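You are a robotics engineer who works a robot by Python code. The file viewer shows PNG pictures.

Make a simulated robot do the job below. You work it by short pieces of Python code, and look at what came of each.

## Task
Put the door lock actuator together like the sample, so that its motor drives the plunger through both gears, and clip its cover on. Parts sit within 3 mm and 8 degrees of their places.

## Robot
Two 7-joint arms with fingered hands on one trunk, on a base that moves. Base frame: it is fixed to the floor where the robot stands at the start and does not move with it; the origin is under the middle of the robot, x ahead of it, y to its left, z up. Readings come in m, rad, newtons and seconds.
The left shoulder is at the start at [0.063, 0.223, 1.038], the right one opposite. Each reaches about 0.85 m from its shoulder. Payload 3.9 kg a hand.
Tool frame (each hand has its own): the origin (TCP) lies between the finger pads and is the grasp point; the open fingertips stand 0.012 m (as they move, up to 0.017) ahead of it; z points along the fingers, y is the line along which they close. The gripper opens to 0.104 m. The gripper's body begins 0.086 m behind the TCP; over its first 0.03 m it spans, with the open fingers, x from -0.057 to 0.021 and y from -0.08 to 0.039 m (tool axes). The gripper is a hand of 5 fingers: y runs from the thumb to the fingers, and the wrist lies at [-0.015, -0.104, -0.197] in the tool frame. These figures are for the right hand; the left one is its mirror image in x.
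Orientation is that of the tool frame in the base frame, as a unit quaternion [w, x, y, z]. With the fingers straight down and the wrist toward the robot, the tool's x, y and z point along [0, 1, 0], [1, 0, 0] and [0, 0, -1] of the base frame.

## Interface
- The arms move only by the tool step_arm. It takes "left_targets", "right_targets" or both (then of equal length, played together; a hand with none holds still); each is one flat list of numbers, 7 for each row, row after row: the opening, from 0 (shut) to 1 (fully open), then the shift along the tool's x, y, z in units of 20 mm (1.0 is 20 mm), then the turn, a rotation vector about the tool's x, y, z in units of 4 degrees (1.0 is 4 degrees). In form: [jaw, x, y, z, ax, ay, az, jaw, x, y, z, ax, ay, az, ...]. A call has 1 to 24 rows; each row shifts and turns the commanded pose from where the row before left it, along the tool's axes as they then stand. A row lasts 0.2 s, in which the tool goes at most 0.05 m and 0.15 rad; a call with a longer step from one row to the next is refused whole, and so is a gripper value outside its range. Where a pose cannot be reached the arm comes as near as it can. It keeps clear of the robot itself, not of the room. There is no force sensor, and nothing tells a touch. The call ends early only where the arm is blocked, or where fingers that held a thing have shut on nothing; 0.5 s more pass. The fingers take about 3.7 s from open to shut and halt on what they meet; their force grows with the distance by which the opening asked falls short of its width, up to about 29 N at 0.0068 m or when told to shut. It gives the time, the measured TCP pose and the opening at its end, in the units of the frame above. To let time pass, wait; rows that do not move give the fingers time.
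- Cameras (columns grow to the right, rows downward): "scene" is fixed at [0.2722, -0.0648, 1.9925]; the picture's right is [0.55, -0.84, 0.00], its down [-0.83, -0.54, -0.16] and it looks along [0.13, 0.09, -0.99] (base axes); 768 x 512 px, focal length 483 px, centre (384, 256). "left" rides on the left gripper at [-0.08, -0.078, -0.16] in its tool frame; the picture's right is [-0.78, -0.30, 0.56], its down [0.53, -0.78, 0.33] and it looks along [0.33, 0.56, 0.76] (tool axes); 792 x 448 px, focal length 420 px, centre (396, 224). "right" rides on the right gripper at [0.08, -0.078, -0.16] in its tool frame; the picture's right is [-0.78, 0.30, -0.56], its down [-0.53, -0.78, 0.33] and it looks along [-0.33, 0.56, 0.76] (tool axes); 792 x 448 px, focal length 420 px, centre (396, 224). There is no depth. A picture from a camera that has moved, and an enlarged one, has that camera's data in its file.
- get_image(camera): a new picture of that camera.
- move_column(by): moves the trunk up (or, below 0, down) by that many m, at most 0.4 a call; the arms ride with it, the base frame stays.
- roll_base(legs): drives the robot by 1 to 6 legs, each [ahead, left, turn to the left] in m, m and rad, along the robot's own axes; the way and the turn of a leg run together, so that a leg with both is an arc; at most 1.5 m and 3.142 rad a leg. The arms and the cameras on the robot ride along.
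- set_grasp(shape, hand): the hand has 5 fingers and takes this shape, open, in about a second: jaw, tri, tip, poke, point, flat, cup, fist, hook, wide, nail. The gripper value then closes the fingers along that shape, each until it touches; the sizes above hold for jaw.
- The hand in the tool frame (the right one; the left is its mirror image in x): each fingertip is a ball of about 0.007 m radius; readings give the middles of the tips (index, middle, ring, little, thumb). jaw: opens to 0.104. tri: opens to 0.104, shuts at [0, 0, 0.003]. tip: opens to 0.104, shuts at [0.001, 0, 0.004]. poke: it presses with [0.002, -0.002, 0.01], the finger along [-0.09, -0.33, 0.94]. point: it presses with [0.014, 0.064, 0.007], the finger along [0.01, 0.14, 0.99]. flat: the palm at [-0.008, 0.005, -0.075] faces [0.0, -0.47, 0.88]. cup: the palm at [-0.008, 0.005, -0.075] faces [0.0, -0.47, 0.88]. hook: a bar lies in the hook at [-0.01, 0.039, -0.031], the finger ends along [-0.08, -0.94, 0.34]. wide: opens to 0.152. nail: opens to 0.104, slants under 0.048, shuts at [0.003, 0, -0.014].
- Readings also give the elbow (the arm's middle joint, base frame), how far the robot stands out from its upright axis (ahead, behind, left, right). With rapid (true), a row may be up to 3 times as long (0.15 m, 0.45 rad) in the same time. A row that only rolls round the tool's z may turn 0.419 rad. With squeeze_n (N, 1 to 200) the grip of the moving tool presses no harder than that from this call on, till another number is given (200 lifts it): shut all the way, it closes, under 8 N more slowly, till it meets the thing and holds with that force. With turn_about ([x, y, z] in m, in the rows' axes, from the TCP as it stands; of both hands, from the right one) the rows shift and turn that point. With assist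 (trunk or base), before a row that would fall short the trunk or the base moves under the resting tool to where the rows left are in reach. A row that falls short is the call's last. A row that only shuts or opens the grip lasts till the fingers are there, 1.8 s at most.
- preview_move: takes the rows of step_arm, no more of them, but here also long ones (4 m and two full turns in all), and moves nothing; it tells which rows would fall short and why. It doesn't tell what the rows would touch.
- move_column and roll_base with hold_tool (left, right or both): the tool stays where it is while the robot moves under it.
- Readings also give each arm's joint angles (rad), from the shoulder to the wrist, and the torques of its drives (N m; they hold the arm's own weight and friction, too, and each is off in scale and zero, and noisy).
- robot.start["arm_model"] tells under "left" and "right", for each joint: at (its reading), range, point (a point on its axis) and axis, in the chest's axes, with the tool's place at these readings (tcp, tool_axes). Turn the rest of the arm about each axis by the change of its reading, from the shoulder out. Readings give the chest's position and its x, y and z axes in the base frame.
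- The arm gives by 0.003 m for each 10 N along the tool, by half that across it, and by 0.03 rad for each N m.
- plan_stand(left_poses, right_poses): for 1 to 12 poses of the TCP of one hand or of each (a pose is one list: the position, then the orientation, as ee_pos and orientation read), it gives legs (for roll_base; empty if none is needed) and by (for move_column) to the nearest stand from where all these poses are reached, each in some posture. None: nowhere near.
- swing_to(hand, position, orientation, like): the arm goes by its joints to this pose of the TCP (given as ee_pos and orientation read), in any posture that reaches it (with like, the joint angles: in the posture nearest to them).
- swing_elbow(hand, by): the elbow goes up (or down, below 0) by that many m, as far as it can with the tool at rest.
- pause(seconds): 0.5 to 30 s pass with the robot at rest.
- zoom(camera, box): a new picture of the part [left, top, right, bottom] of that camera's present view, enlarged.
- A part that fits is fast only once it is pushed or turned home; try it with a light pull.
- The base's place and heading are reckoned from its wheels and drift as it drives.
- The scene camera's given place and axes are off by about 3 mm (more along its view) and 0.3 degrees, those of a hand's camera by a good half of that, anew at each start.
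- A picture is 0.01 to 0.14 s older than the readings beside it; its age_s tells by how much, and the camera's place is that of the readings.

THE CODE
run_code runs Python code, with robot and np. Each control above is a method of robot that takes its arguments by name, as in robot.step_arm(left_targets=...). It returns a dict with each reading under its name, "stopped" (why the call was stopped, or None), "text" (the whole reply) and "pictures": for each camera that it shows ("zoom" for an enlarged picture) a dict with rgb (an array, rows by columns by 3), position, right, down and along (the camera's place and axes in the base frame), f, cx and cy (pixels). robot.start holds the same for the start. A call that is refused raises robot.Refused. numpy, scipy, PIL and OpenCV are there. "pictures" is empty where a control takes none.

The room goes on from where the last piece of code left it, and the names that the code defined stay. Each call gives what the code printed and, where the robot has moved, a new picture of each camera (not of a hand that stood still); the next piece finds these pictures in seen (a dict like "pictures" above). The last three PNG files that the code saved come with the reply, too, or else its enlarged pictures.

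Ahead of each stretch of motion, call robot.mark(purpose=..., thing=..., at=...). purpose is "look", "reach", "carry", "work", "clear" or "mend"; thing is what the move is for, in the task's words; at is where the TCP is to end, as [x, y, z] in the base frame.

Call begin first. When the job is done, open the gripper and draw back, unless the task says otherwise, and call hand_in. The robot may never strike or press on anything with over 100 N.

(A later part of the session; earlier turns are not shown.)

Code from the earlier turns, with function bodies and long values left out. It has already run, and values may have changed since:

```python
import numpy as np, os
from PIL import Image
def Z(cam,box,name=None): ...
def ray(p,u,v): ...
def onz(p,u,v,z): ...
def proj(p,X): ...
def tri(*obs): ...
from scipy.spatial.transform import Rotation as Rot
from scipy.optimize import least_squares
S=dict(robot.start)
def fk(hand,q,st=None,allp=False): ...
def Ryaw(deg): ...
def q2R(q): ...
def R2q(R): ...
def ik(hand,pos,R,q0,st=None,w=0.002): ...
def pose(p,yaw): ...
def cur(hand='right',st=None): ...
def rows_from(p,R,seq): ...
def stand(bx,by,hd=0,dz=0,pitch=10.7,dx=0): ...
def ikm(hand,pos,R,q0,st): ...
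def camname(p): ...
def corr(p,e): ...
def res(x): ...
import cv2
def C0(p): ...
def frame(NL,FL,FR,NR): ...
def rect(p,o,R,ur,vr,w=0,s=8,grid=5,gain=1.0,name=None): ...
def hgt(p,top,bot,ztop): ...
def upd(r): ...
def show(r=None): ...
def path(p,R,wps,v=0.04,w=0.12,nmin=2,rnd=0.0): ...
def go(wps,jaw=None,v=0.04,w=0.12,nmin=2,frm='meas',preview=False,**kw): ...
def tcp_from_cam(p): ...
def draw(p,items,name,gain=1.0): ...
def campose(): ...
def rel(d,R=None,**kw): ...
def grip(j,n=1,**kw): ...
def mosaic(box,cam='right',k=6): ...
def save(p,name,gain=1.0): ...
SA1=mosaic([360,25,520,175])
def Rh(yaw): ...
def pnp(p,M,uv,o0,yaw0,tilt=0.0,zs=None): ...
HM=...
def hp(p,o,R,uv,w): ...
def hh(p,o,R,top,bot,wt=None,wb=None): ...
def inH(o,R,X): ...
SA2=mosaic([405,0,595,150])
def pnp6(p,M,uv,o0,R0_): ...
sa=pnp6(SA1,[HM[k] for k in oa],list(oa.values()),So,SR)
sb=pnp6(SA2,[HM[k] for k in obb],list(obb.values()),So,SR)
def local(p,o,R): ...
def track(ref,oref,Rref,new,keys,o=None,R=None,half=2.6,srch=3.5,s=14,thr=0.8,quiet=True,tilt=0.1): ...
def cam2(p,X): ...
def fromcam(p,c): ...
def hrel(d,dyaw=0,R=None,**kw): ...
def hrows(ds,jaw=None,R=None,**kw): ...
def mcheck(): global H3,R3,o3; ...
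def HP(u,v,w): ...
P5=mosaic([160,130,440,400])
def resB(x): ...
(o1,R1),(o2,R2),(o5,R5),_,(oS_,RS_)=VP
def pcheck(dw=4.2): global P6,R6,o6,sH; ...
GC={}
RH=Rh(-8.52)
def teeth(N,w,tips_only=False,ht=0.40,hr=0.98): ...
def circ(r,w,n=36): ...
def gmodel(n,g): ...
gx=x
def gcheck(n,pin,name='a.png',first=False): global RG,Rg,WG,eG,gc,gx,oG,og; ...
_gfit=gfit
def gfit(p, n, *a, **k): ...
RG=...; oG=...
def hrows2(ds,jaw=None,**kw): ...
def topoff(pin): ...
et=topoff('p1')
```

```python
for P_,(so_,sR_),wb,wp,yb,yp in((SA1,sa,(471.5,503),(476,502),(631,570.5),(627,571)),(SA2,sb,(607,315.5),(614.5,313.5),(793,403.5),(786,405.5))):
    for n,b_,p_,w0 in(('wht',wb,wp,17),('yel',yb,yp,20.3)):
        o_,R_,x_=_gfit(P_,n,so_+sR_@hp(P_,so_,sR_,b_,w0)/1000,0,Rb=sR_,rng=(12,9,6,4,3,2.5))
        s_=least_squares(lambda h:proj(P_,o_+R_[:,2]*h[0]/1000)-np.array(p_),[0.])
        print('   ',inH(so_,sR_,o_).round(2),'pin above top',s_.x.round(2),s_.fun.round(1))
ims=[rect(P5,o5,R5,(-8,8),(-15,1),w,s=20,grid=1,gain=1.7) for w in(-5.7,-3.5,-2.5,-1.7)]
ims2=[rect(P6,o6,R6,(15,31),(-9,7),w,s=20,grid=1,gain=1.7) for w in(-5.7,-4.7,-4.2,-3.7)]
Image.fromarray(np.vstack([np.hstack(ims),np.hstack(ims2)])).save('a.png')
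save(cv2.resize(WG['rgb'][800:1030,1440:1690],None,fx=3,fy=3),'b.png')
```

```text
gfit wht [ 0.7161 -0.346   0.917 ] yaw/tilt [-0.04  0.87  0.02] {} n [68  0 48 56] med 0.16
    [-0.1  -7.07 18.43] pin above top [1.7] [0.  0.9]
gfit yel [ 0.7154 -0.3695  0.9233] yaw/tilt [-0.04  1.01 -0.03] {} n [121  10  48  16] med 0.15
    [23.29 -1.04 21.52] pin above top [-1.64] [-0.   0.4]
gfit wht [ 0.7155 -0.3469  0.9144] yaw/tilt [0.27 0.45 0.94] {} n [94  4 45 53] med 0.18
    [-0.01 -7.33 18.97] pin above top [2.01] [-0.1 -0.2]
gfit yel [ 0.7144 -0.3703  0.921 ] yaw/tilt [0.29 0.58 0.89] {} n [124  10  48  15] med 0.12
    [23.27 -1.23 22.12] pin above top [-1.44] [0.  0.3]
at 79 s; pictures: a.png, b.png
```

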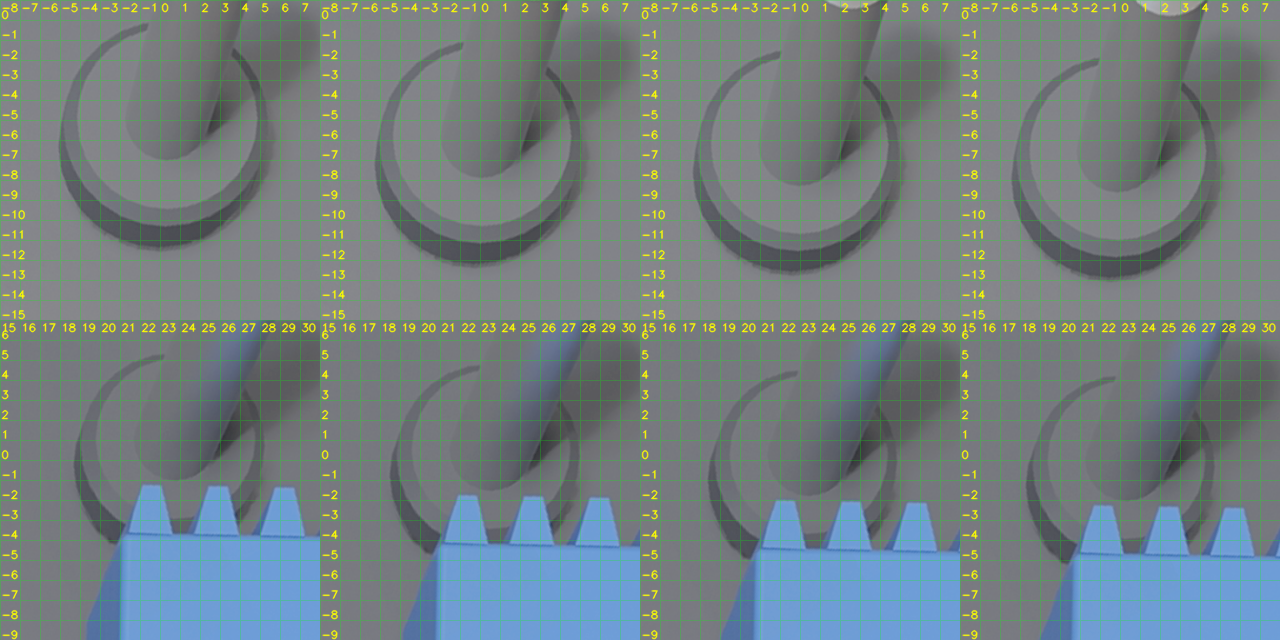

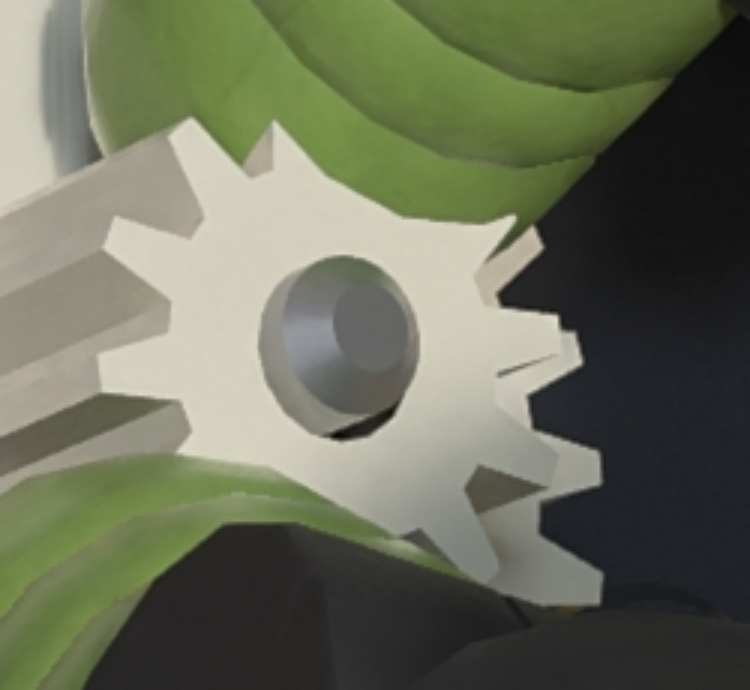

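```python
robot.mark(purpose='clear',thing='white gear',at=[float(x) for x in HP(0,-4,48)])
grip(0.23);gcheck('wht','p1');os.remove('a.png');wyaw=gx[3]
save(Z('right',[290,250,440,360]),'b.png',1.3)
p,R=cur()
r=upd(robot.step_arm(right_targets=rows_from(p,R,[(0.23,p+[0,0,0.011],R),(0.23,p+[0.001,0.001,0.028],Ryaw(-7))])))
gy=HP(*GC['yel'])
robot.mark(purpose='reach',thing='yellow gear',at=[float(x) for x in gy])
go([(HP(-30,25,56),Ryaw(-8.5)),(HP(-111,104,52),Ryaw(-8.5)),(gy+[0,0,0.022],Ryaw(-8.5))],v=0.035)
Y1=mosaic([280,250,430,395]);oy1,_,x=gfit(Y1,'yel',gy,0,rng=(22,16,12,9,6,4,3),name='a.png')
pc,Rc=tcp_from_cam(Y1);e=Rc.T@(oy1-pc)*1000;print(e)
```

```text
t 80.7 stopped None tcp [ 0.5058 -0.3308  0.8925] ypr [-5.36 -1.    1.26] w 0.0243
  tips [[-0.0002, 0.0201, 0.0041], [-0.0093, -0.0045, -0.0479], [-0.0248, -0.0058, -0.0573], [-0.0372, -0.0084, -0.0639], [-0.0008, -0.0201, 0.0032]]
  q [1.267, 1.571, -1.766, 2.133, 0.637, -0.709, 1.124] elbow [0.1655, -0.4816, 1.219] tau [6.36, 3.17, 5.82, 1.26, -0.49, 0.38, -0.07]
track [ 0.5121 -0.3286  0.8754] [-8.5   0.02  0.02] 9 rms 1.25
gfit wht [ 0.5053 -0.3277  0.8927] yaw/tilt [ 5.01  0.04 -0.08] {} n [83  7 37 52] med 0.21
tcp [ 1.41 -5.39 16.43] in hand [ 1.4  -1.3  -0.87]
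top-pin [ 0.26 -0.24 -1.67] bottom-pin [  0.29  -0.22 -20.67]
rows 7 err mm [ 0.9 -1.6 -2.8] deg [-0.14  0.34 -0.26]
t 83.5 stopped None tcp [ 0.6395 -0.2298  0.9113] ypr [-8.76  0.31 -0.19] w 0.0232
  tips [[0.0, 0.018, 0.0044], [-0.009, -0.0038, -0.047], [-0.0248, -0.0073, -0.055], [-0.0362, -0.0081, -0.0619], [-0.0008, -0.0201, 0.0032]]
  q [1.41, 1.051, -1.726, 1.855, 0.771, -1.014, 1.241] elbow [0.3226, -0.4294, 1.1942] tau [12.82, 1.69, 6.57, 0.92, -0.76, 0.33, -0.02]
gfit yel [ 0.6384 -0.2291  0.8919] yaw/tilt [ 0.02  0.17 -0.04] {} n [140  11  48   9] med 0.09
[-0.3249 -1.4583 21.0306]
at 84 s; pictures: scene, right, b.png, a.png
```

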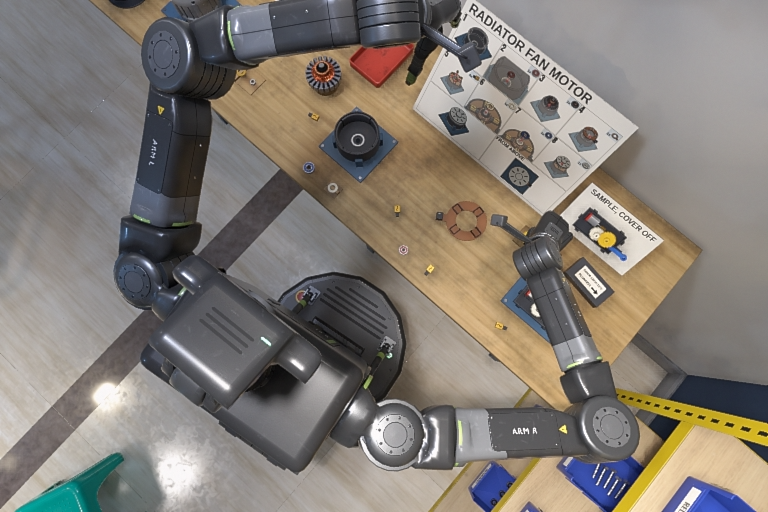

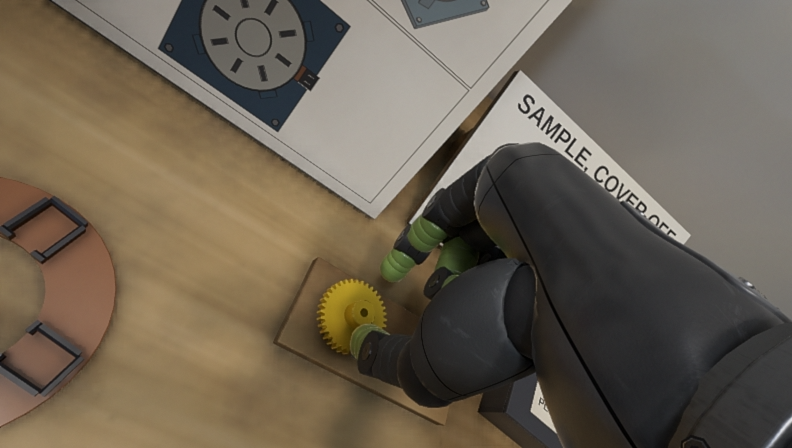

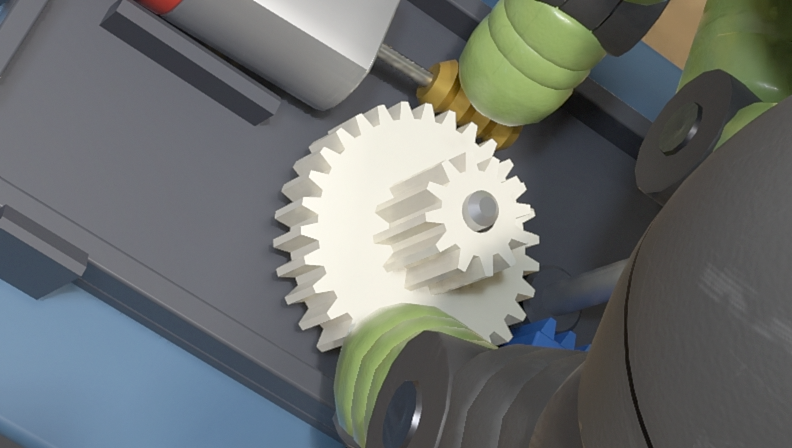

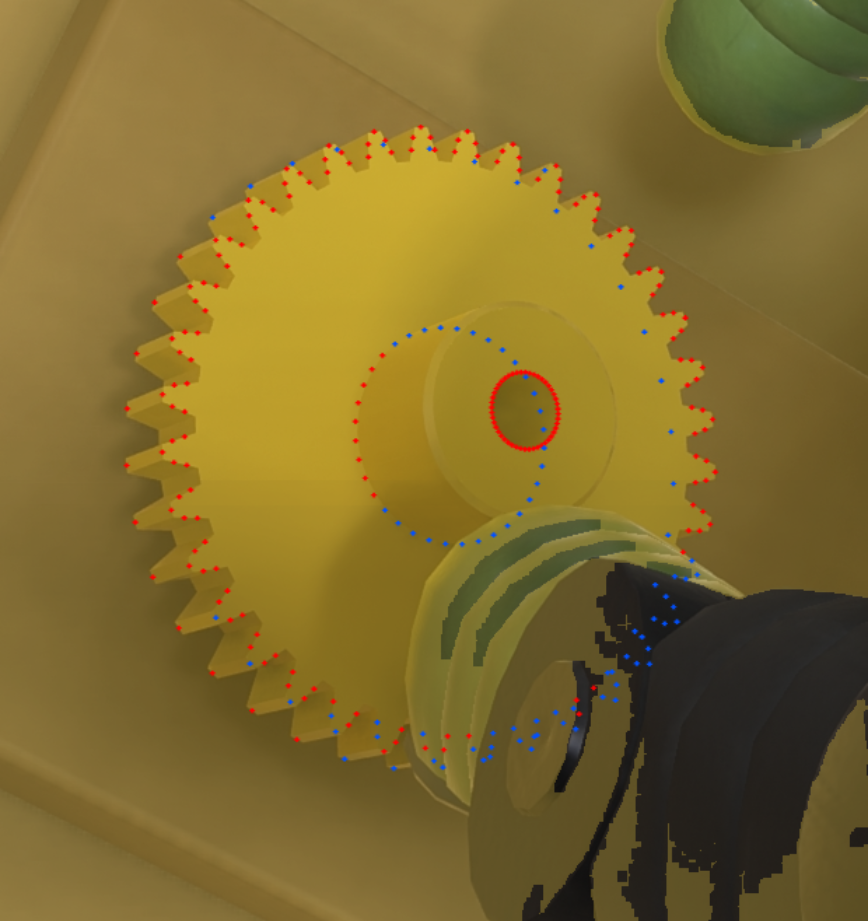

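```python
du=-(e[0]-1.0);dv=e[1]+1.0;dw=-(e[2]+7.9)
hrows2([(du,dv,-2,0,0,0.2),(0,0,-2.5),(0,0,-2.5),(0,0,-3),(0,0,-3.5),(0,0,-5.5),(0,0,-6),(0,0,dw+25),(0,0,0)],jaw=0.45)
Y2=mosaic([290,225,440,380]);oy2,_,x=gfit(Y2,'yel',oy1,0,rng=(22,16,12,9,6,4,3))
pc,Rc=tcp_from_cam(Y2);e=Rc.T@(oy2-pc)*1000;print(e)
if abs(e[0]-1.0)<1.1 and abs(e[1]+1)<1.4 and abs(e[2]+7.9)<1.0:
    grip(0.0,squeeze_n=6)
    Y3=mosaic([290,225,440,380]);oy3,Ry3,x=gfit(Y3,'yel',oy2,0,rng=(18,12,9,6,4,3),name='a.png')
    pc,Rc=tcp_from_cam(Y3);print(Rc.T@(oy3-pc)*1000)
else:save(Y2,'a.png')
```

```text
t 85.5 stopped None tcp [ 0.6384 -0.2295  0.8842] ypr [-8.6   0.31 -0.19] w 0.0454
  tips [[0.0001, 0.0299, 0.0043], [-0.009, -0.0038, -0.047], [-0.0248, -0.0073, -0.055], [-0.0362, -0.0081, -0.0619], [-0.0002, -0.0312, 0.0029]]
  q [1.347, 1.033, -1.733, 1.82, 0.709, -0.969, 1.278] elbow [0.3216, -0.4256, 1.1832] tau [12.99, 2.27, 6.57, 0.81, -0.73, 0.3, -0.02]
gfit yel [ 0.639  -0.2279  0.8916] yaw/tilt [ 0.05  0.12 -0.05] {} n [177  11  48   5] med 0.09
[ 0.2756 -1.0404 -7.4268]
t 87.0 stopped None tcp [ 0.6382 -0.2292  0.8841] ypr [-8.76  0.31 -0.19] w 0.0306
  tips [[-0.0002, 0.0227, 0.0043], [-0.0077, -0.0025, -0.0525], [-0.0252, -0.007, -0.0603], [-0.0362, -0.0068, -0.0662], [0.0001, -0.0226, 0.0029]]
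  q [1.347, 1.031, -1.733, 1.82, 0.705, -0.97, 1.279] elbow [0.3216, -0.4256, 1.1832] tau [13.13, 1.08, 6.64, 0.74, -0.65, 0.37, -0.05]
gfit yel [ 0.6396 -0.2271  0.8919] yaw/tilt [ 0.01 -0.84 -2.04] {} n [135   8  48  10] med 0.09
[ 0.8929 -0.2868 -7.763 ]
at 87 s; pictures: scene, right, a.png
```

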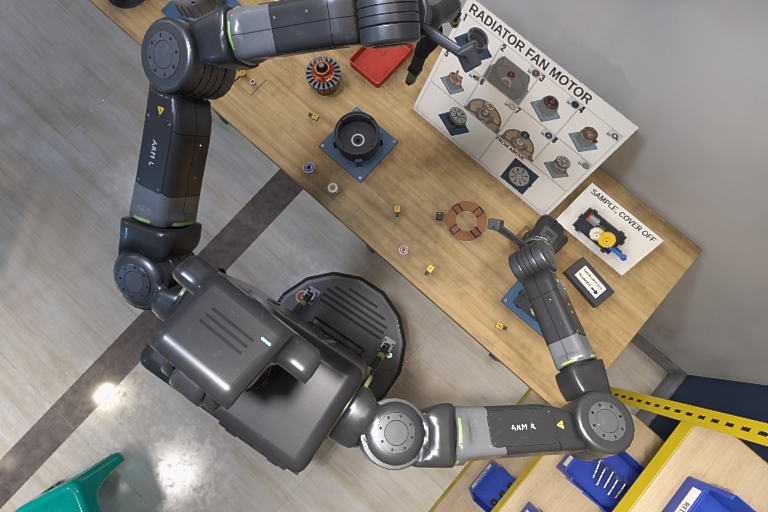

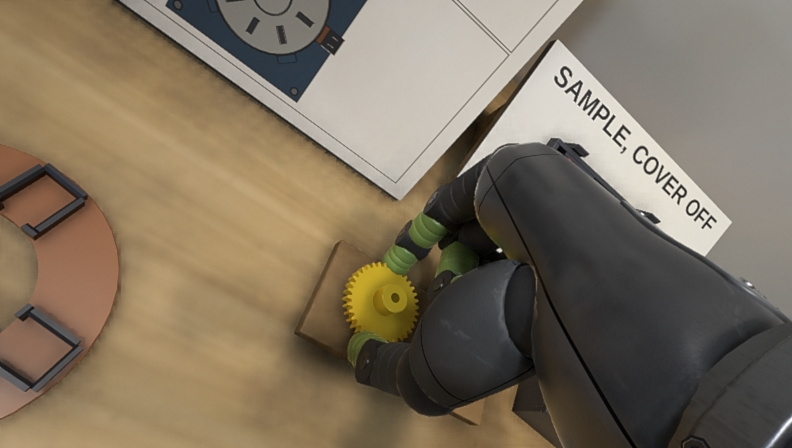

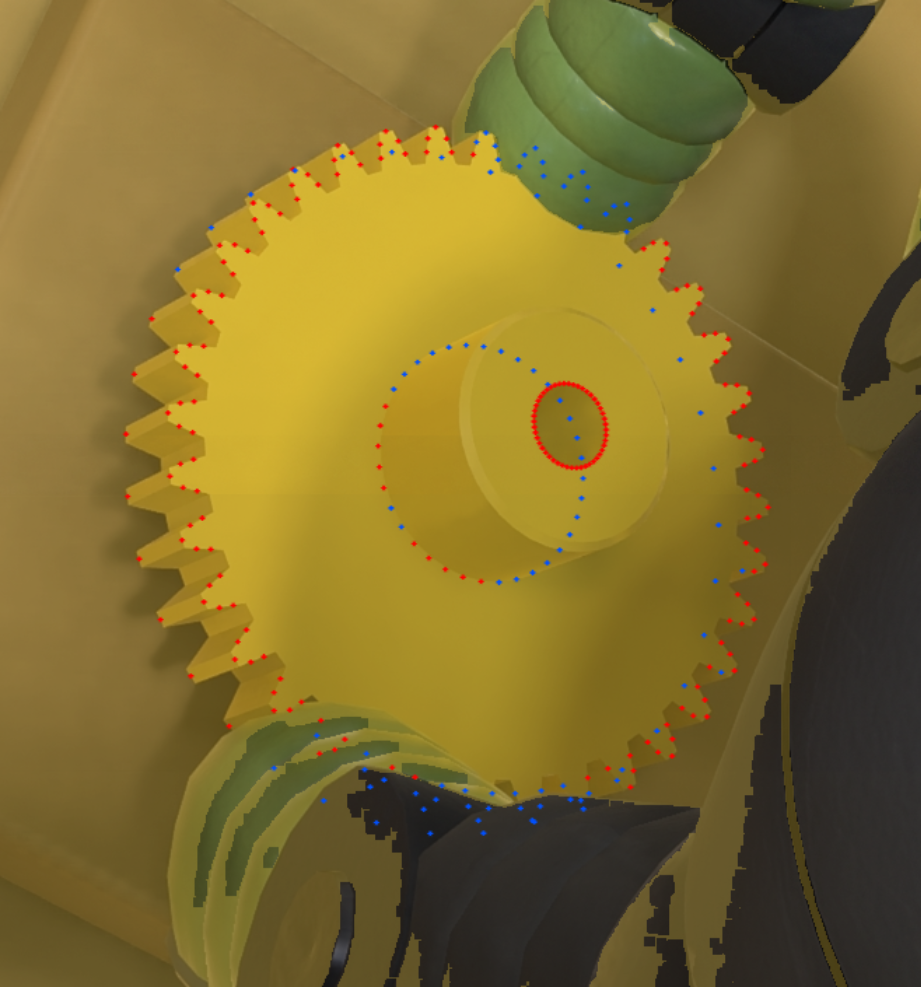

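```python
robot.mark(purpose='carry',thing='yellow gear',at=[float(x) for x in HP(23.8,0,12.8)])
gc=cam2(Y3,oy3);gx=x
hrows2([(0,0,4),(0,0,8),(0,0,11)])
Y4=mosaic([290,225,440,380]);oy4,Ry4,gx=gfit(Y4,'yel',fromcam(Y4,gc),gx[3],tilt=gx[4:6],rng=(18,12,9,6,4,3),name='a.png');gc=cam2(Y4,oy4)
pc,Rc=tcp_from_cam(Y4);e=Rc.T@(oy4-pc)*1000;print(e)
if abs(e[2]+7.7)<1.5 and np.abs(gx[4:6]).max()<8 and S['right_width']>0.026:
    p,R=cur()
    Rt=Rot.from_rotvec(RH@np.radians([-gx[4],-gx[5],2.6-gx[3]])).as_matrix()@R
    tcp=HP(23.2,-0.7,19.1+24+9)-Rt@e/1000
    go([(HP(-95,90,58),R),(tcp+RH@np.array([-8,6,14])/1000,Rt),(tcp+[0,0,0.008],Rt),(tcp,Rt)],v=0.022)
    gx=np.array([0,0,0,2.6,0,0])
    gcheck('yel','p2',first=True);save(WG,'b.png',1.4)
```

```text
t 88.1 stopped None tcp [ 0.6385 -0.2294  0.9058] ypr [-8.6   0.15 -0.17] w 0.0302
  tips [[-0.0002, 0.0227, 0.0043], [-0.0082, -0.0023, -0.0589], [-0.0256, -0.0057, -0.0654], [-0.0371, -0.0062, -0.0694], [0.0001, -0.0226, 0.0029]]
  q [1.407, 1.049, -1.744, 1.854, 0.754, -0.998, 1.26] elbow [0.322, -0.4295, 1.1947] tau [13.23, 1.48, 6.72, 0.59, -0.57, 0.22, -0.12]
gfit yel [ 0.6394 -0.2274  0.915 ] yaw/tilt [-0.21 -0.86  0.12] {} n [130   9  48   5] med 0.09
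[ 0.6407 -0.1309 -7.7201]
rows 11 err mm [0.4 0.1 2.6] deg [-0.2   0.3   0.11]
t 90.7 stopped None tcp [ 0.5084 -0.3524  0.9243] ypr [-5.67 -0.43 -0.55] w 0.0302
  tips [[-0.0002, 0.0227, 0.0043], [-0.0082, -0.0023, -0.0589], [-0.0256, -0.0057, -0.0654], [-0.0371, -0.0062, -0.0694], [0.0001, -0.0226, 0.0029]]
  q [1.365, 1.627, -1.749, 2.129, 0.805, -0.763, 0.948] elbow [0.1463, -0.4829, 1.2248] tau [5.54, 3.04, 6.16, 0.63, -0.42, 0.44, -0.12]
track [ 0.5111 -0.3275  0.8767] [-8.5   0.03  0.22] 11 rms 1.96
['bFL', 'bNR', 'FL', 'nrb', 'rr2', 'iFL', 'iNL', 'cl', 'cn', 'cn2', 'ngb'] [ 1.   0.5  5.7 -0.5 -1.1 -0.1 -0.1  0.1 -5.1 -3.2  0.3  0.5 -0.1 -0.4  1.4  0.7 -0.3 -0.3 -2.8 -0.1  0.6  2.1  0.3  2.2]
gfit yel [ 0.5079 -0.3501  0.9304] yaw/tilt [ 2.74 -0.11 -0.54] {} n [127   8  48  15] med 0.13
tcp [23.35  0.39 46.13] in hand [ 0.66 -0.13 -7.75]
top-pin [-0.44  0.75 34.63] bottom-pin [-0.22  0.7  10.63]
at 91 s; pictures: scene, right, a.png, b.png
```

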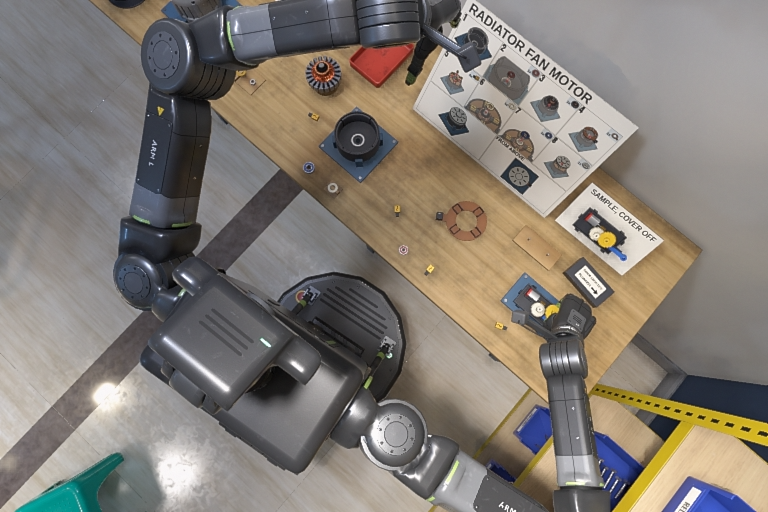

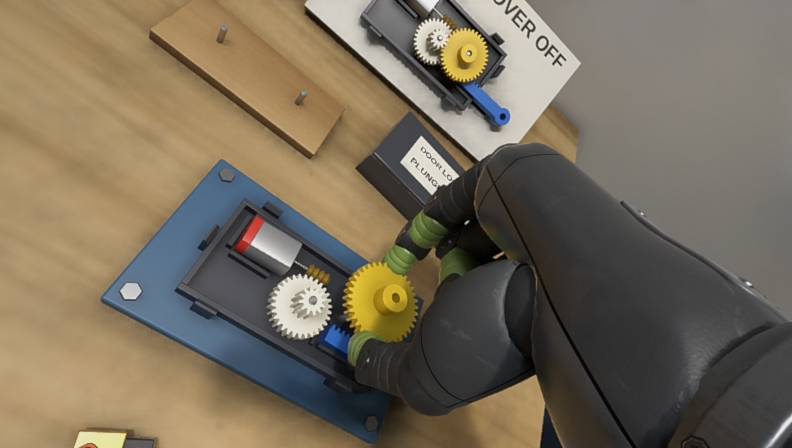

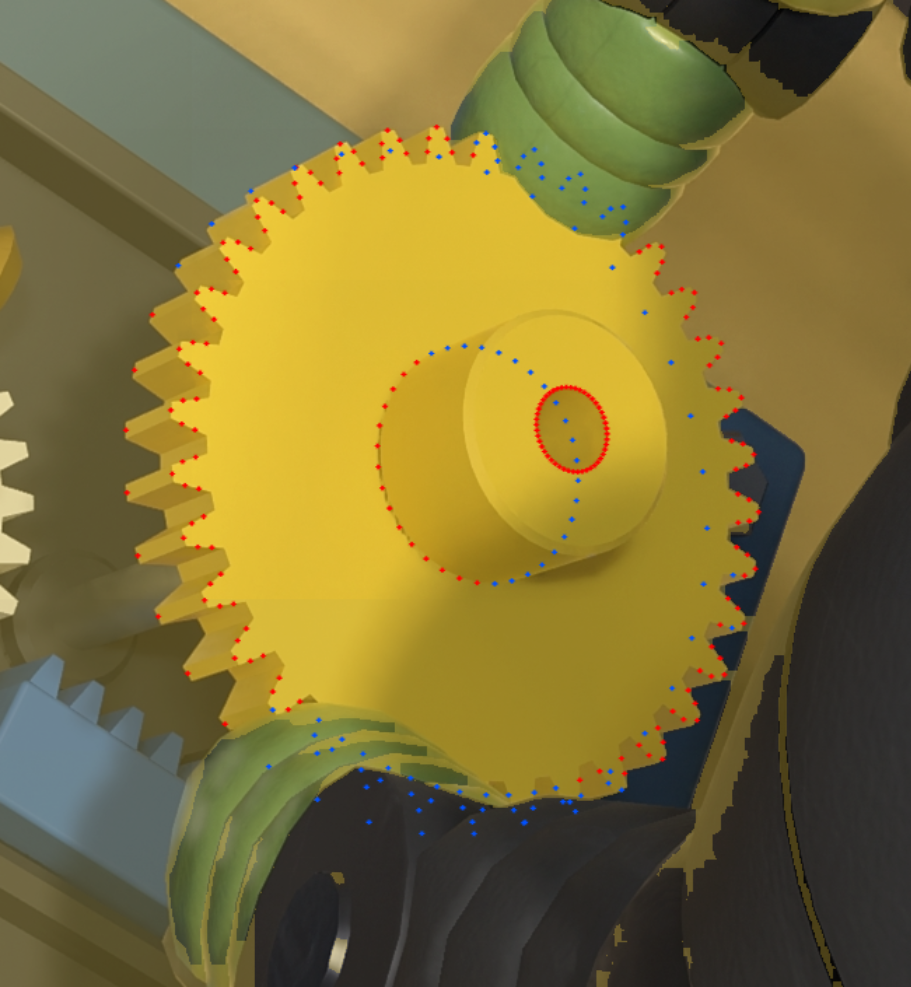

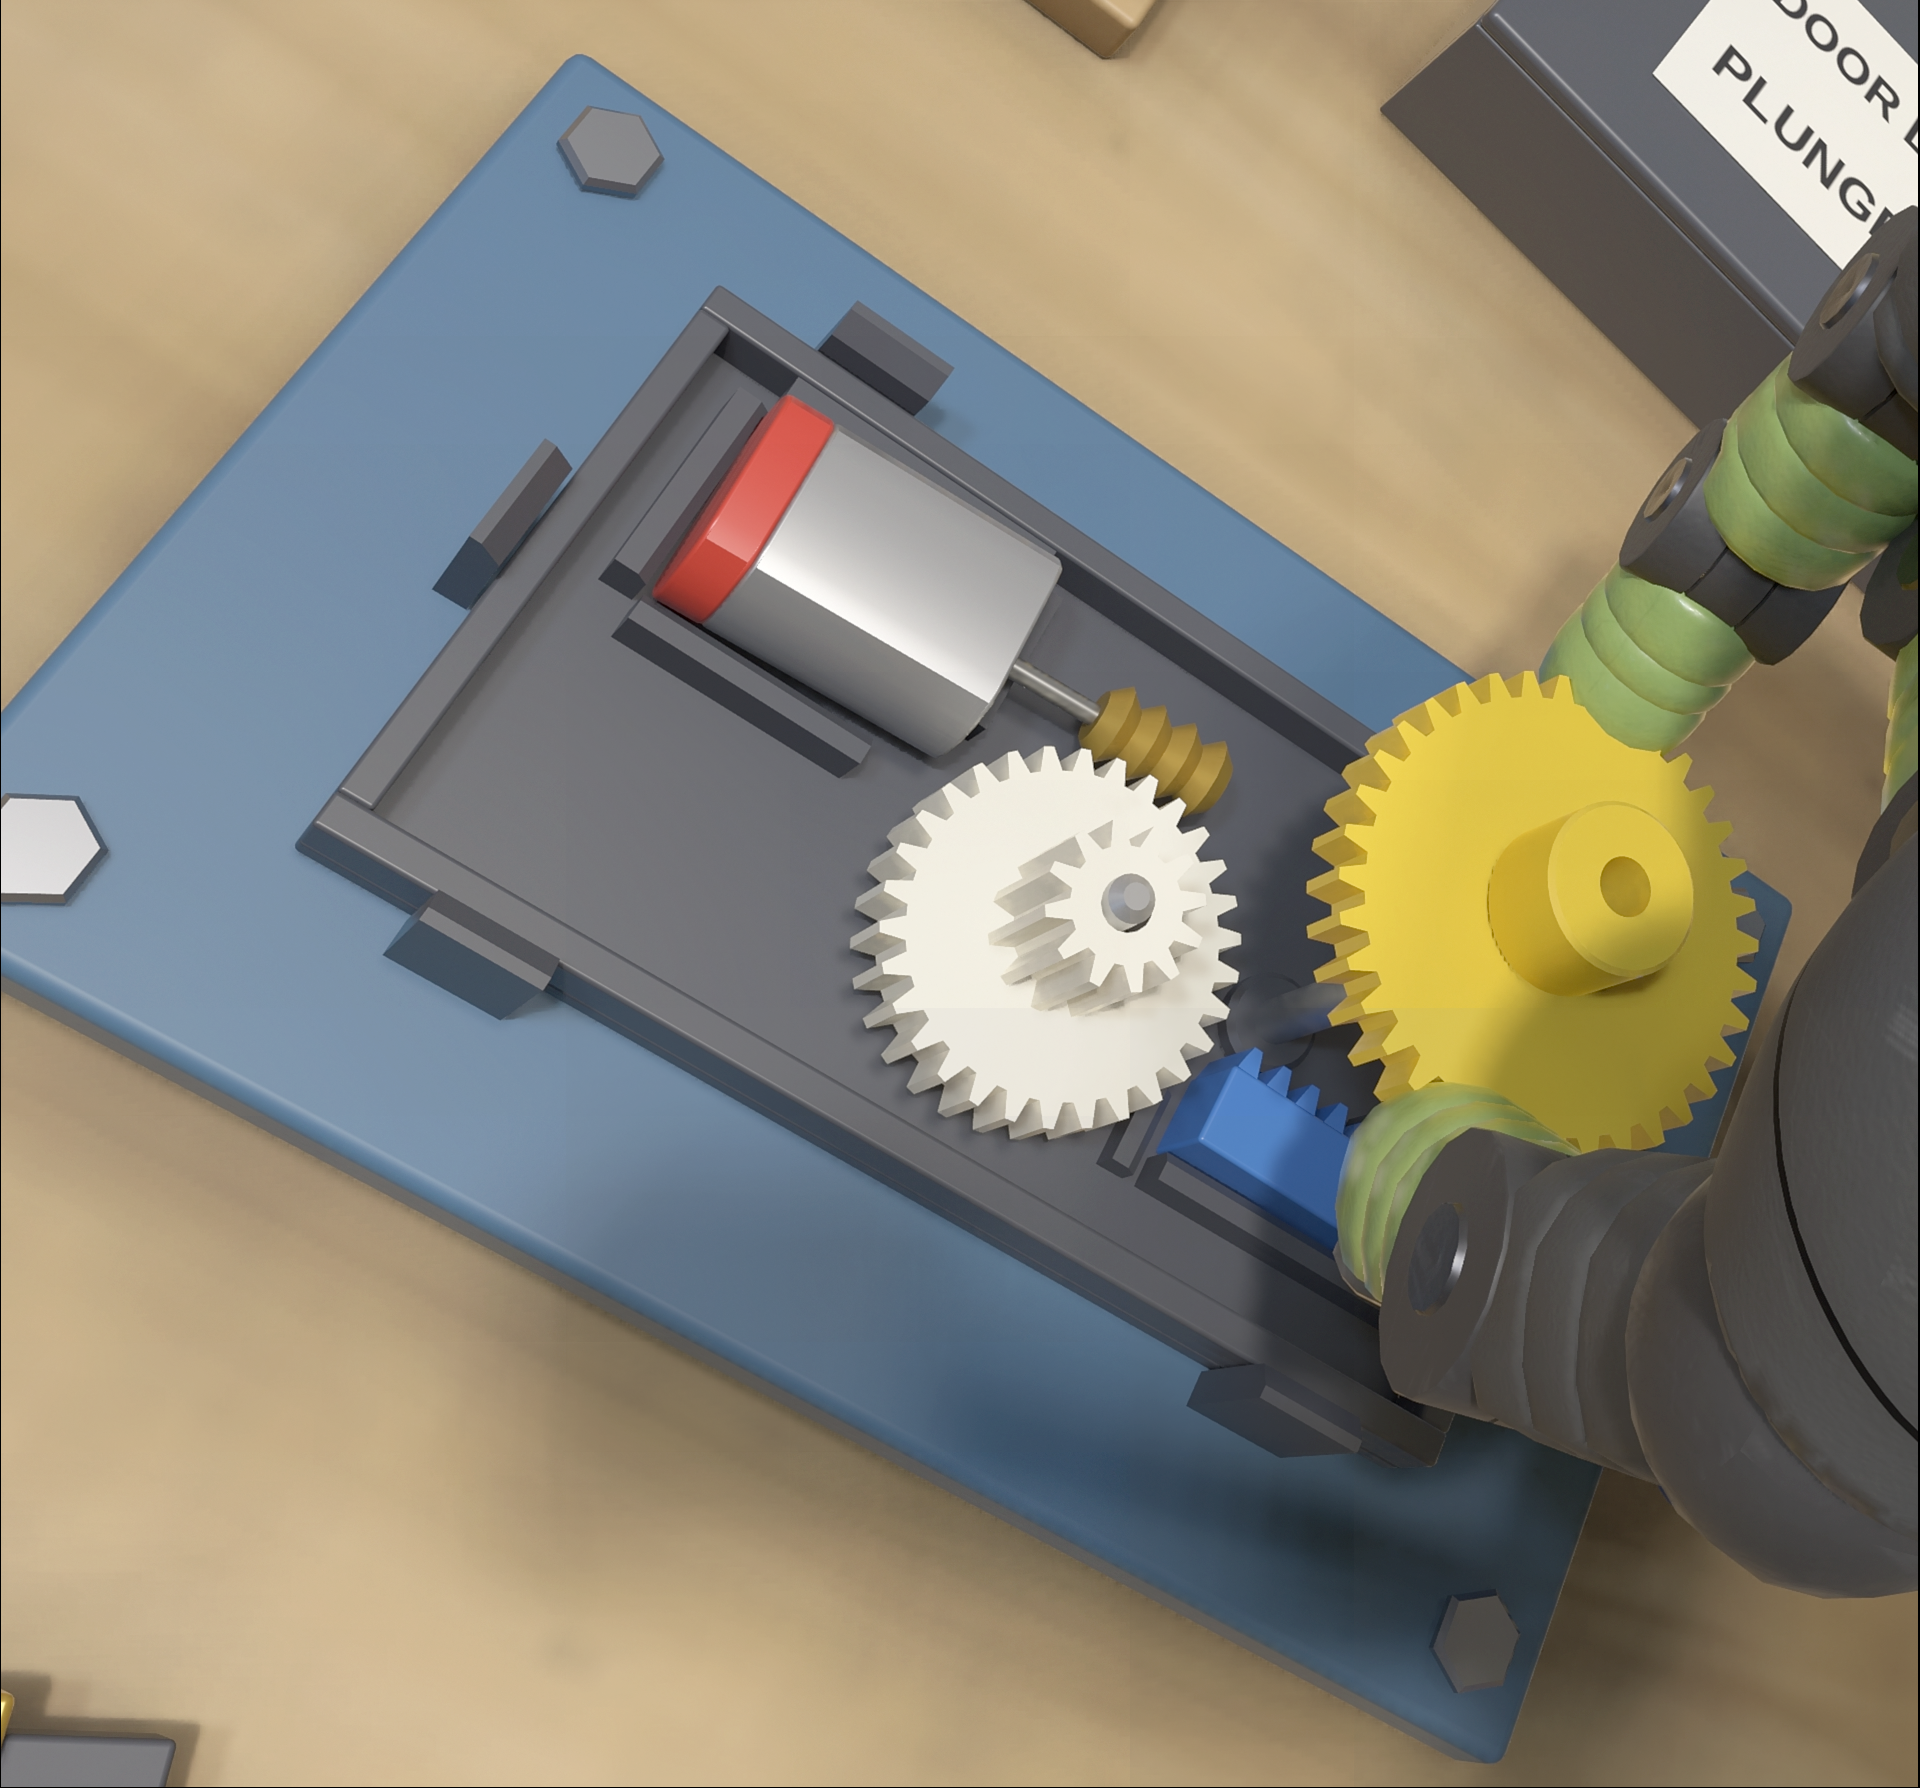

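```python
ob7={'bFL':(611,146),'FL':(719,286),'NL':(307,841),'iFL':(729,329),'iNL':(376,809),'p1':(1133.5,897),'nrb':(611,636),'rrb':(598,579),'cl':(432,589),'cn':(383,955),'stb':(1096,1163),'ngb':(1135,1186),'cn2':(1186,1406),'bNR':(1480,1641),'NR':(1436,1467)}
kk=list(ob7)+['p1']*3
o7,R7=pnp(WG,[HM[k] for k in kk],[ob7[k] for k in kk],oG,-8.5,0.2);W7=WG
REF=[W7,o7,R7];KW=['bFL','bNR','FL','nrb','rrb','iFL','iNL','cl','cn','cn2','stb','ngb','p1','p1']
o_,R_,x_=gfit(WG,'wht',o7+R7@np.array([0,-6.7,17.3])/1000,5,Rb=R7);print(inH(o7,R7,o_));yyaw=4.35-(15+x_[3]-14.35)/3;print(yyaw)
gcheck('yel','p2')
assert np.abs(eG[:2]).max()<1.5
hrows2([(-eG[0],-eG[1],-2.5),(0,0,-3.5),(0,0,-(eG[2]-6-2.0)),(0,0,0)]);gcheck('yel','p2')
if np.linalg.norm(eG[:2])>0.4:
    hrows2([(-0.8*eG[0],-0.8*eG[1],-max(0.3,eG[2]-0.7)),(0,0,0)]);gcheck('yel','p2')
if np.linalg.norm(eG[:2])<0.6:
    hrows2([(-0.6*eG[0],-0.6*eG[1],-eG[2]-0.5),(0,0,-2),(0,0,-2.5),(0,0,0)]);gcheck('yel','p2')
os.remove('a.png')
save(Z('right',[265,240,445,370]),'b.png',1.3)
```

```text
pnp [ 0.5108 -0.3274  0.8774] [-8.35  0.34 -0.12] res [ -0.8  -0.4  -0.9  -0.5   6.5 -12.5  -2.1   1.1  -5.4   3.5   0.2   1.4  -0.6  -0.1   0.1   0.6  -0.    2.5  -0.7   2.3   0.7   0.2   0.7   0.    1.7  -1.6
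   0.3  -0.1  -0.6  -0.    0.2   1.4   0.2   1.4   0.2   1.4]
gfit wht [ 0.5044 -0.3266  0.8942] yaw/tilt [ 4.89 -0.25  0.11] {} n [150   9  39  50] med 0.19
[ 0.2267 -6.4152 16.8378]
2.504375200296974
track [ 0.5108 -0.3274  0.8774] [-8.34  0.17 -0.01] 14 rms 0.4
gfit yel [ 0.5079 -0.3501  0.9304] yaw/tilt [ 2.58 -0.26 -0.29] {} n [126   8  48  15] med 0.13
tcp [23.63  0.73 45.29] in hand [ 0.66 -0.14 -7.75]
top-pin [-0.14  1.12 33.79] bottom-pin [-0.01  1.01  9.79]
t 91.6 stopped None tcp [ 0.5091 -0.3523  0.9151] ypr [-5.67 -0.43 -0.55] w 0.029
  tips [[-0.0006, 0.0212, 0.0038], [-0.0082, -0.0023, -0.0589], [-0.025, -0.004, -0.0663], [-0.0371, -0.0061, -0.0711], [0.0001, -0.0226, 0.0029]]
  q [1.351, 1.618, -1.759, 2.121, 0.777, -0.747, 0.969] elbow [0.1484, -0.4813, 1.2241] tau [5.46, 2.34, 5.86, 0.71, -0.57, 0.53, -0.02]
track [ 0.5119 -0.3295  0.8775] [-8.35  0.15 -0.04] 13 rms 0.48
gfit yel [ 0.5086 -0.3523  0.923 ] yaw/tilt [ 2.99  0.81 -0.52] {} n [116   9  48  14] med 0.12
tcp [23.58  0.83 37.94] in hand [ 0.47 -0.67 -7.57]
top-pin [ 0.02  0.7  26.26] bottom-pin [0.24 1.04 2.26]
t 92.2 stopped None tcp [ 0.5071 -0.3521  0.9144] ypr [-5.67 -0.43 -0.55] w 0.029
  tips [[-0.0006, 0.0212, 0.0038], [-0.0082, -0.0023, -0.0589], [-0.025, -0.004, -0.0663], [-0.0371, -0.0061, -0.0711], [0.0001, -0.0226, 0.0029]]
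  q [1.347, 1.618, -1.763, 2.122, 0.768, -0.744, 0.977] elbow [0.151, -0.4811, 1.2236] tau [5.32, 2.38, 5.81, 0.61, -0.57, 0.54, 0.0]
track [ 0.5103 -0.3284  0.8769] [-8.34  0.15 -0.07] 13 rms 0.61
gfit yel [ 0.5056 -0.3509  0.921 ] yaw/tilt [ 2.97  0.85 -0.56] {} n [112   9  48  15] med 0.13
tcp [23.53 -0.57 36.49] in hand [ 0.49 -0.67 -7.58]
top-pin [-0.05 -0.71 24.82] bottom-pin [ 0.18 -0.35  0.83]
t 93.1 stopped None tcp [ 0.5063 -0.3535  0.9063] ypr [-5.67 -0.43 -0.55] w 0.0287
  tips [[-0.0008, 0.0224, 0.004], [-0.0082, -0.0023, -0.0589], [-0.025, -0.004, -0.0663], [-0.0371, -0.0061, -0.0711], [0.0001, -0.0226, 0.0029]]
  q [1.335, 1.611, -1.773, 2.114, 0.742, -0.73, 0.998] elbow [0.1516, -0.4797, 1.2255] tau [4.95, 2.62, 5.22, 1.19, -0.42, 0.34, -0.03]
track [ 0.5121 -0.3289  0.878 ] [-8.22  0.28 -0.03] 13 rms 0.82
gfit yel [ 0.5075 -0.3524  0.9156] yaw/tilt [2.84 1.27 1.55] {} n [106   9  48  15] med 0.15
tcp [24.11 -0.57 29.83] in hand [ 0.1  -0.49 -7.72]
top-pin [ 0.91 -0.5  18.31] bottom-pin [ 0.26  0.04 -5.68]
at 93 s; pictures: scene, right, b.png
```

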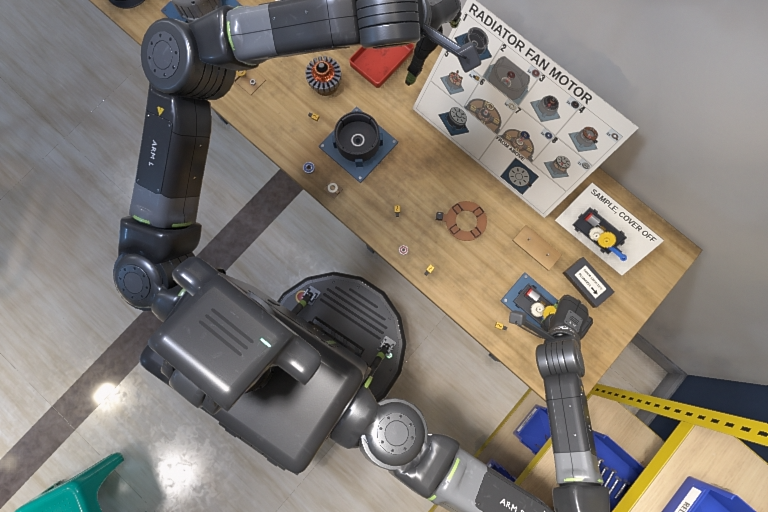

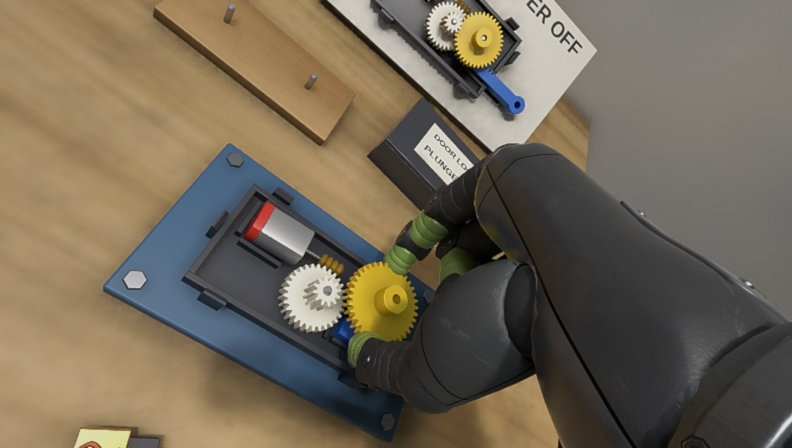

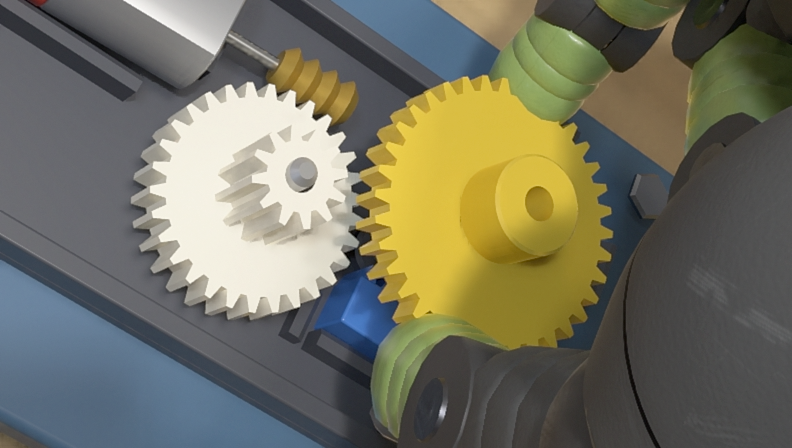

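```python
hrows2([(-0.45,0.2,-2,0,0,-0.3),(0,0,-3),(0,0,-3),(0,0,0)]);gcheck('yel','p2')
if eG[2]<-12.3:
    em=(topoff('p2')+eG)/2
    hrows2([(-0.6*(em[0]-0.15),-0.6*em[1],-2),(0,0,-2),(0,0,-2),(0,0,0)]);gcheck('yel','p2')
os.remove('a.png')
save(Z('right',[265,230,445,360]),'b.png',1.3)
```

```text
t 94.1 stopped None tcp [ 0.5078 -0.3533  0.8987] ypr [-5.67 -0.59 -0.54] w 0.0287
  tips [[-0.0008, 0.0224, 0.004], [-0.0082, -0.0023, -0.0589], [-0.025, -0.004, -0.0663], [-0.0371, -0.0061, -0.0711], [0.0001, -0.0226, 0.0029]]
  q [1.321, 1.6, -1.784, 2.103, 0.714, -0.714, 1.023] elbow [0.158, -0.4801, 1.2226] tau [5.17, 2.59, 5.49, 1.54, -0.43, 0.23, -0.03]
track [ 0.5116 -0.3298  0.8772] [-8.28  0.29 -0.08] 11 rms 1.12
gfit yel [ 0.5072 -0.3525  0.9073] yaw/tilt [ 2.96  0.96 -0.9 ] {} n [104   6  48  15] med 0.14
tcp [23.63 -0.38 22.44] in hand [ 0.45 -0.45 -7.65]
top-pin [ 0.08 -0.3  10.84] bottom-pin [  0.46   0.1  -13.16]
t 95.0 stopped None tcp [ 0.5077 -0.3539  0.8928] ypr [-5.67 -0.43 -0.55] w 0.0286
  tips [[-0.0006, 0.0205, 0.0039], [-0.0082, -0.0023, -0.0589], [-0.025, -0.004, -0.0663], [-0.0371, -0.0061, -0.0711], [0.0001, -0.0226, 0.0029]]
  q [1.309, 1.59, -1.792, 2.093, 0.691, -0.703, 1.044] elbow [0.1565, -0.4847, 1.2197] tau [5.75, 2.88, 5.77, 0.8, -0.55, 0.48, -0.03]
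track [ 0.512  -0.329   0.8763] [-8.35  0.26 -0.07] 11 rms 0.89
gfit yel [ 0.5078 -0.3516  0.9002] yaw/tilt [ 3.09  0.82 -0.68] {} n [98  6 48 15] med 0.14
tcp [23.53 -0.1  16.2 ] in hand [ 0.45 -0.63 -7.62]
top-pin [-0.02 -0.2   4.57] bottom-pin [  0.27   0.15 -19.42]
at 95 s; pictures: scene, right, b.png
```

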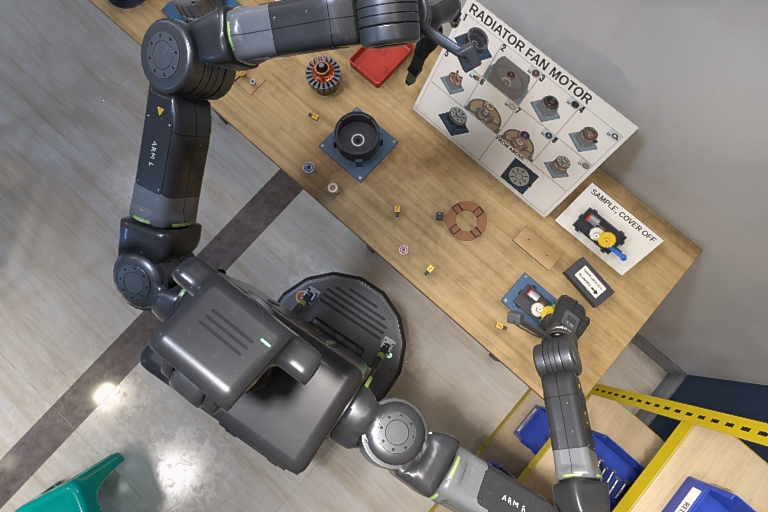

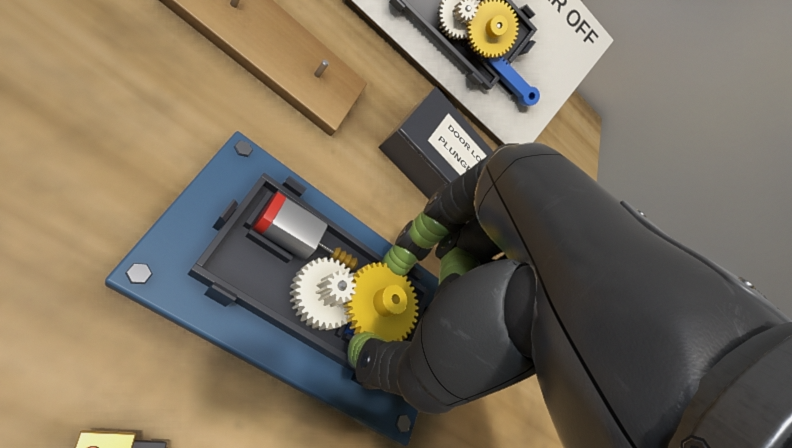

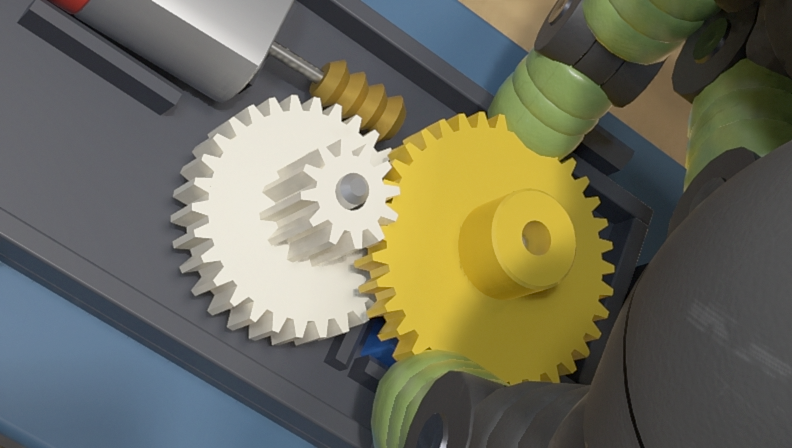

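```python
hrows2([(-0.1,0,-2.0),(0,0,-1.8),(0,0,0)]);gcheck('yel','p2')
if topoff('p2')[2]<2.2:
    robot.mark(purpose='clear',thing='yellow gear',at=[float(x) for x in HP(23.5,0,50)])
    grip(0.41);gcheck('yel','p2')
os.remove('a.png')
save(Z('right',[265,230,445,360]),'b.png',1.3)
```

```text
t 95.7 stopped None tcp [ 0.5081 -0.353   0.89  ] ypr [-5.67 -0.43 -0.55] w 0.0286
  tips [[-0.0006, 0.0205, 0.0039], [-0.0082, -0.0023, -0.0589], [-0.025, -0.004, -0.0663], [-0.0371, -0.0061, -0.0711], [0.0001, -0.0226, 0.0029]]
  q [1.302, 1.583, -1.796, 2.086, 0.677, -0.695, 1.054] elbow [0.157, -0.4825, 1.2178] tau [5.71, 3.25, 5.57, 1.07, -0.32, 0.24, -0.1]
track [ 0.5116 -0.3289  0.8765] [-8.3   0.19 -0.07] 11 rms 0.79
gfit yel [ 0.5077 -0.3519  0.8972] yaw/tilt [ 3.13  0.55 -0.29] {} n [87  2 48 15] med 0.15
tcp [23.77  0.24 12.64] in hand [ 0.33 -0.64 -8.05]
top-pin [0.34 0.14 1.44] bottom-pin [  0.46   0.37 -22.56]
t 97.3 stopped None tcp [ 0.5079 -0.353   0.8895] ypr [-5.67 -0.43 -0.55] w 0.0422
  tips [[0.0007, 0.0278, 0.0039], [-0.0076, -0.0033, -0.0472], [-0.025, -0.0076, -0.0572], [-0.037, -0.0083, -0.063], [-0.001, -0.0296, 0.0026]]
  q [1.302, 1.583, -1.798, 2.086, 0.675, -0.695, 1.056] elbow [0.157, -0.4825, 1.2178] tau [6.19, 3.0, 5.93, 0.99, -0.48, 0.39, -0.06]
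track [ 0.5116 -0.3289  0.8764] [-8.31  0.2  -0.08] 11 rms 0.88
gfit yel [ 0.5076 -0.352   0.8971] yaw/tilt [ 3.15 -0.09 -0.12] {} n [125   6  48  15] med 0.15
tcp [23.76  0.06 12.16] in hand [ 0.27 -0.56 -8.48]
top-pin [0.39 0.05 1.39] bottom-pin [  0.44   0.01 -22.61]
at 97 s; pictures: scene, right, b.png
```

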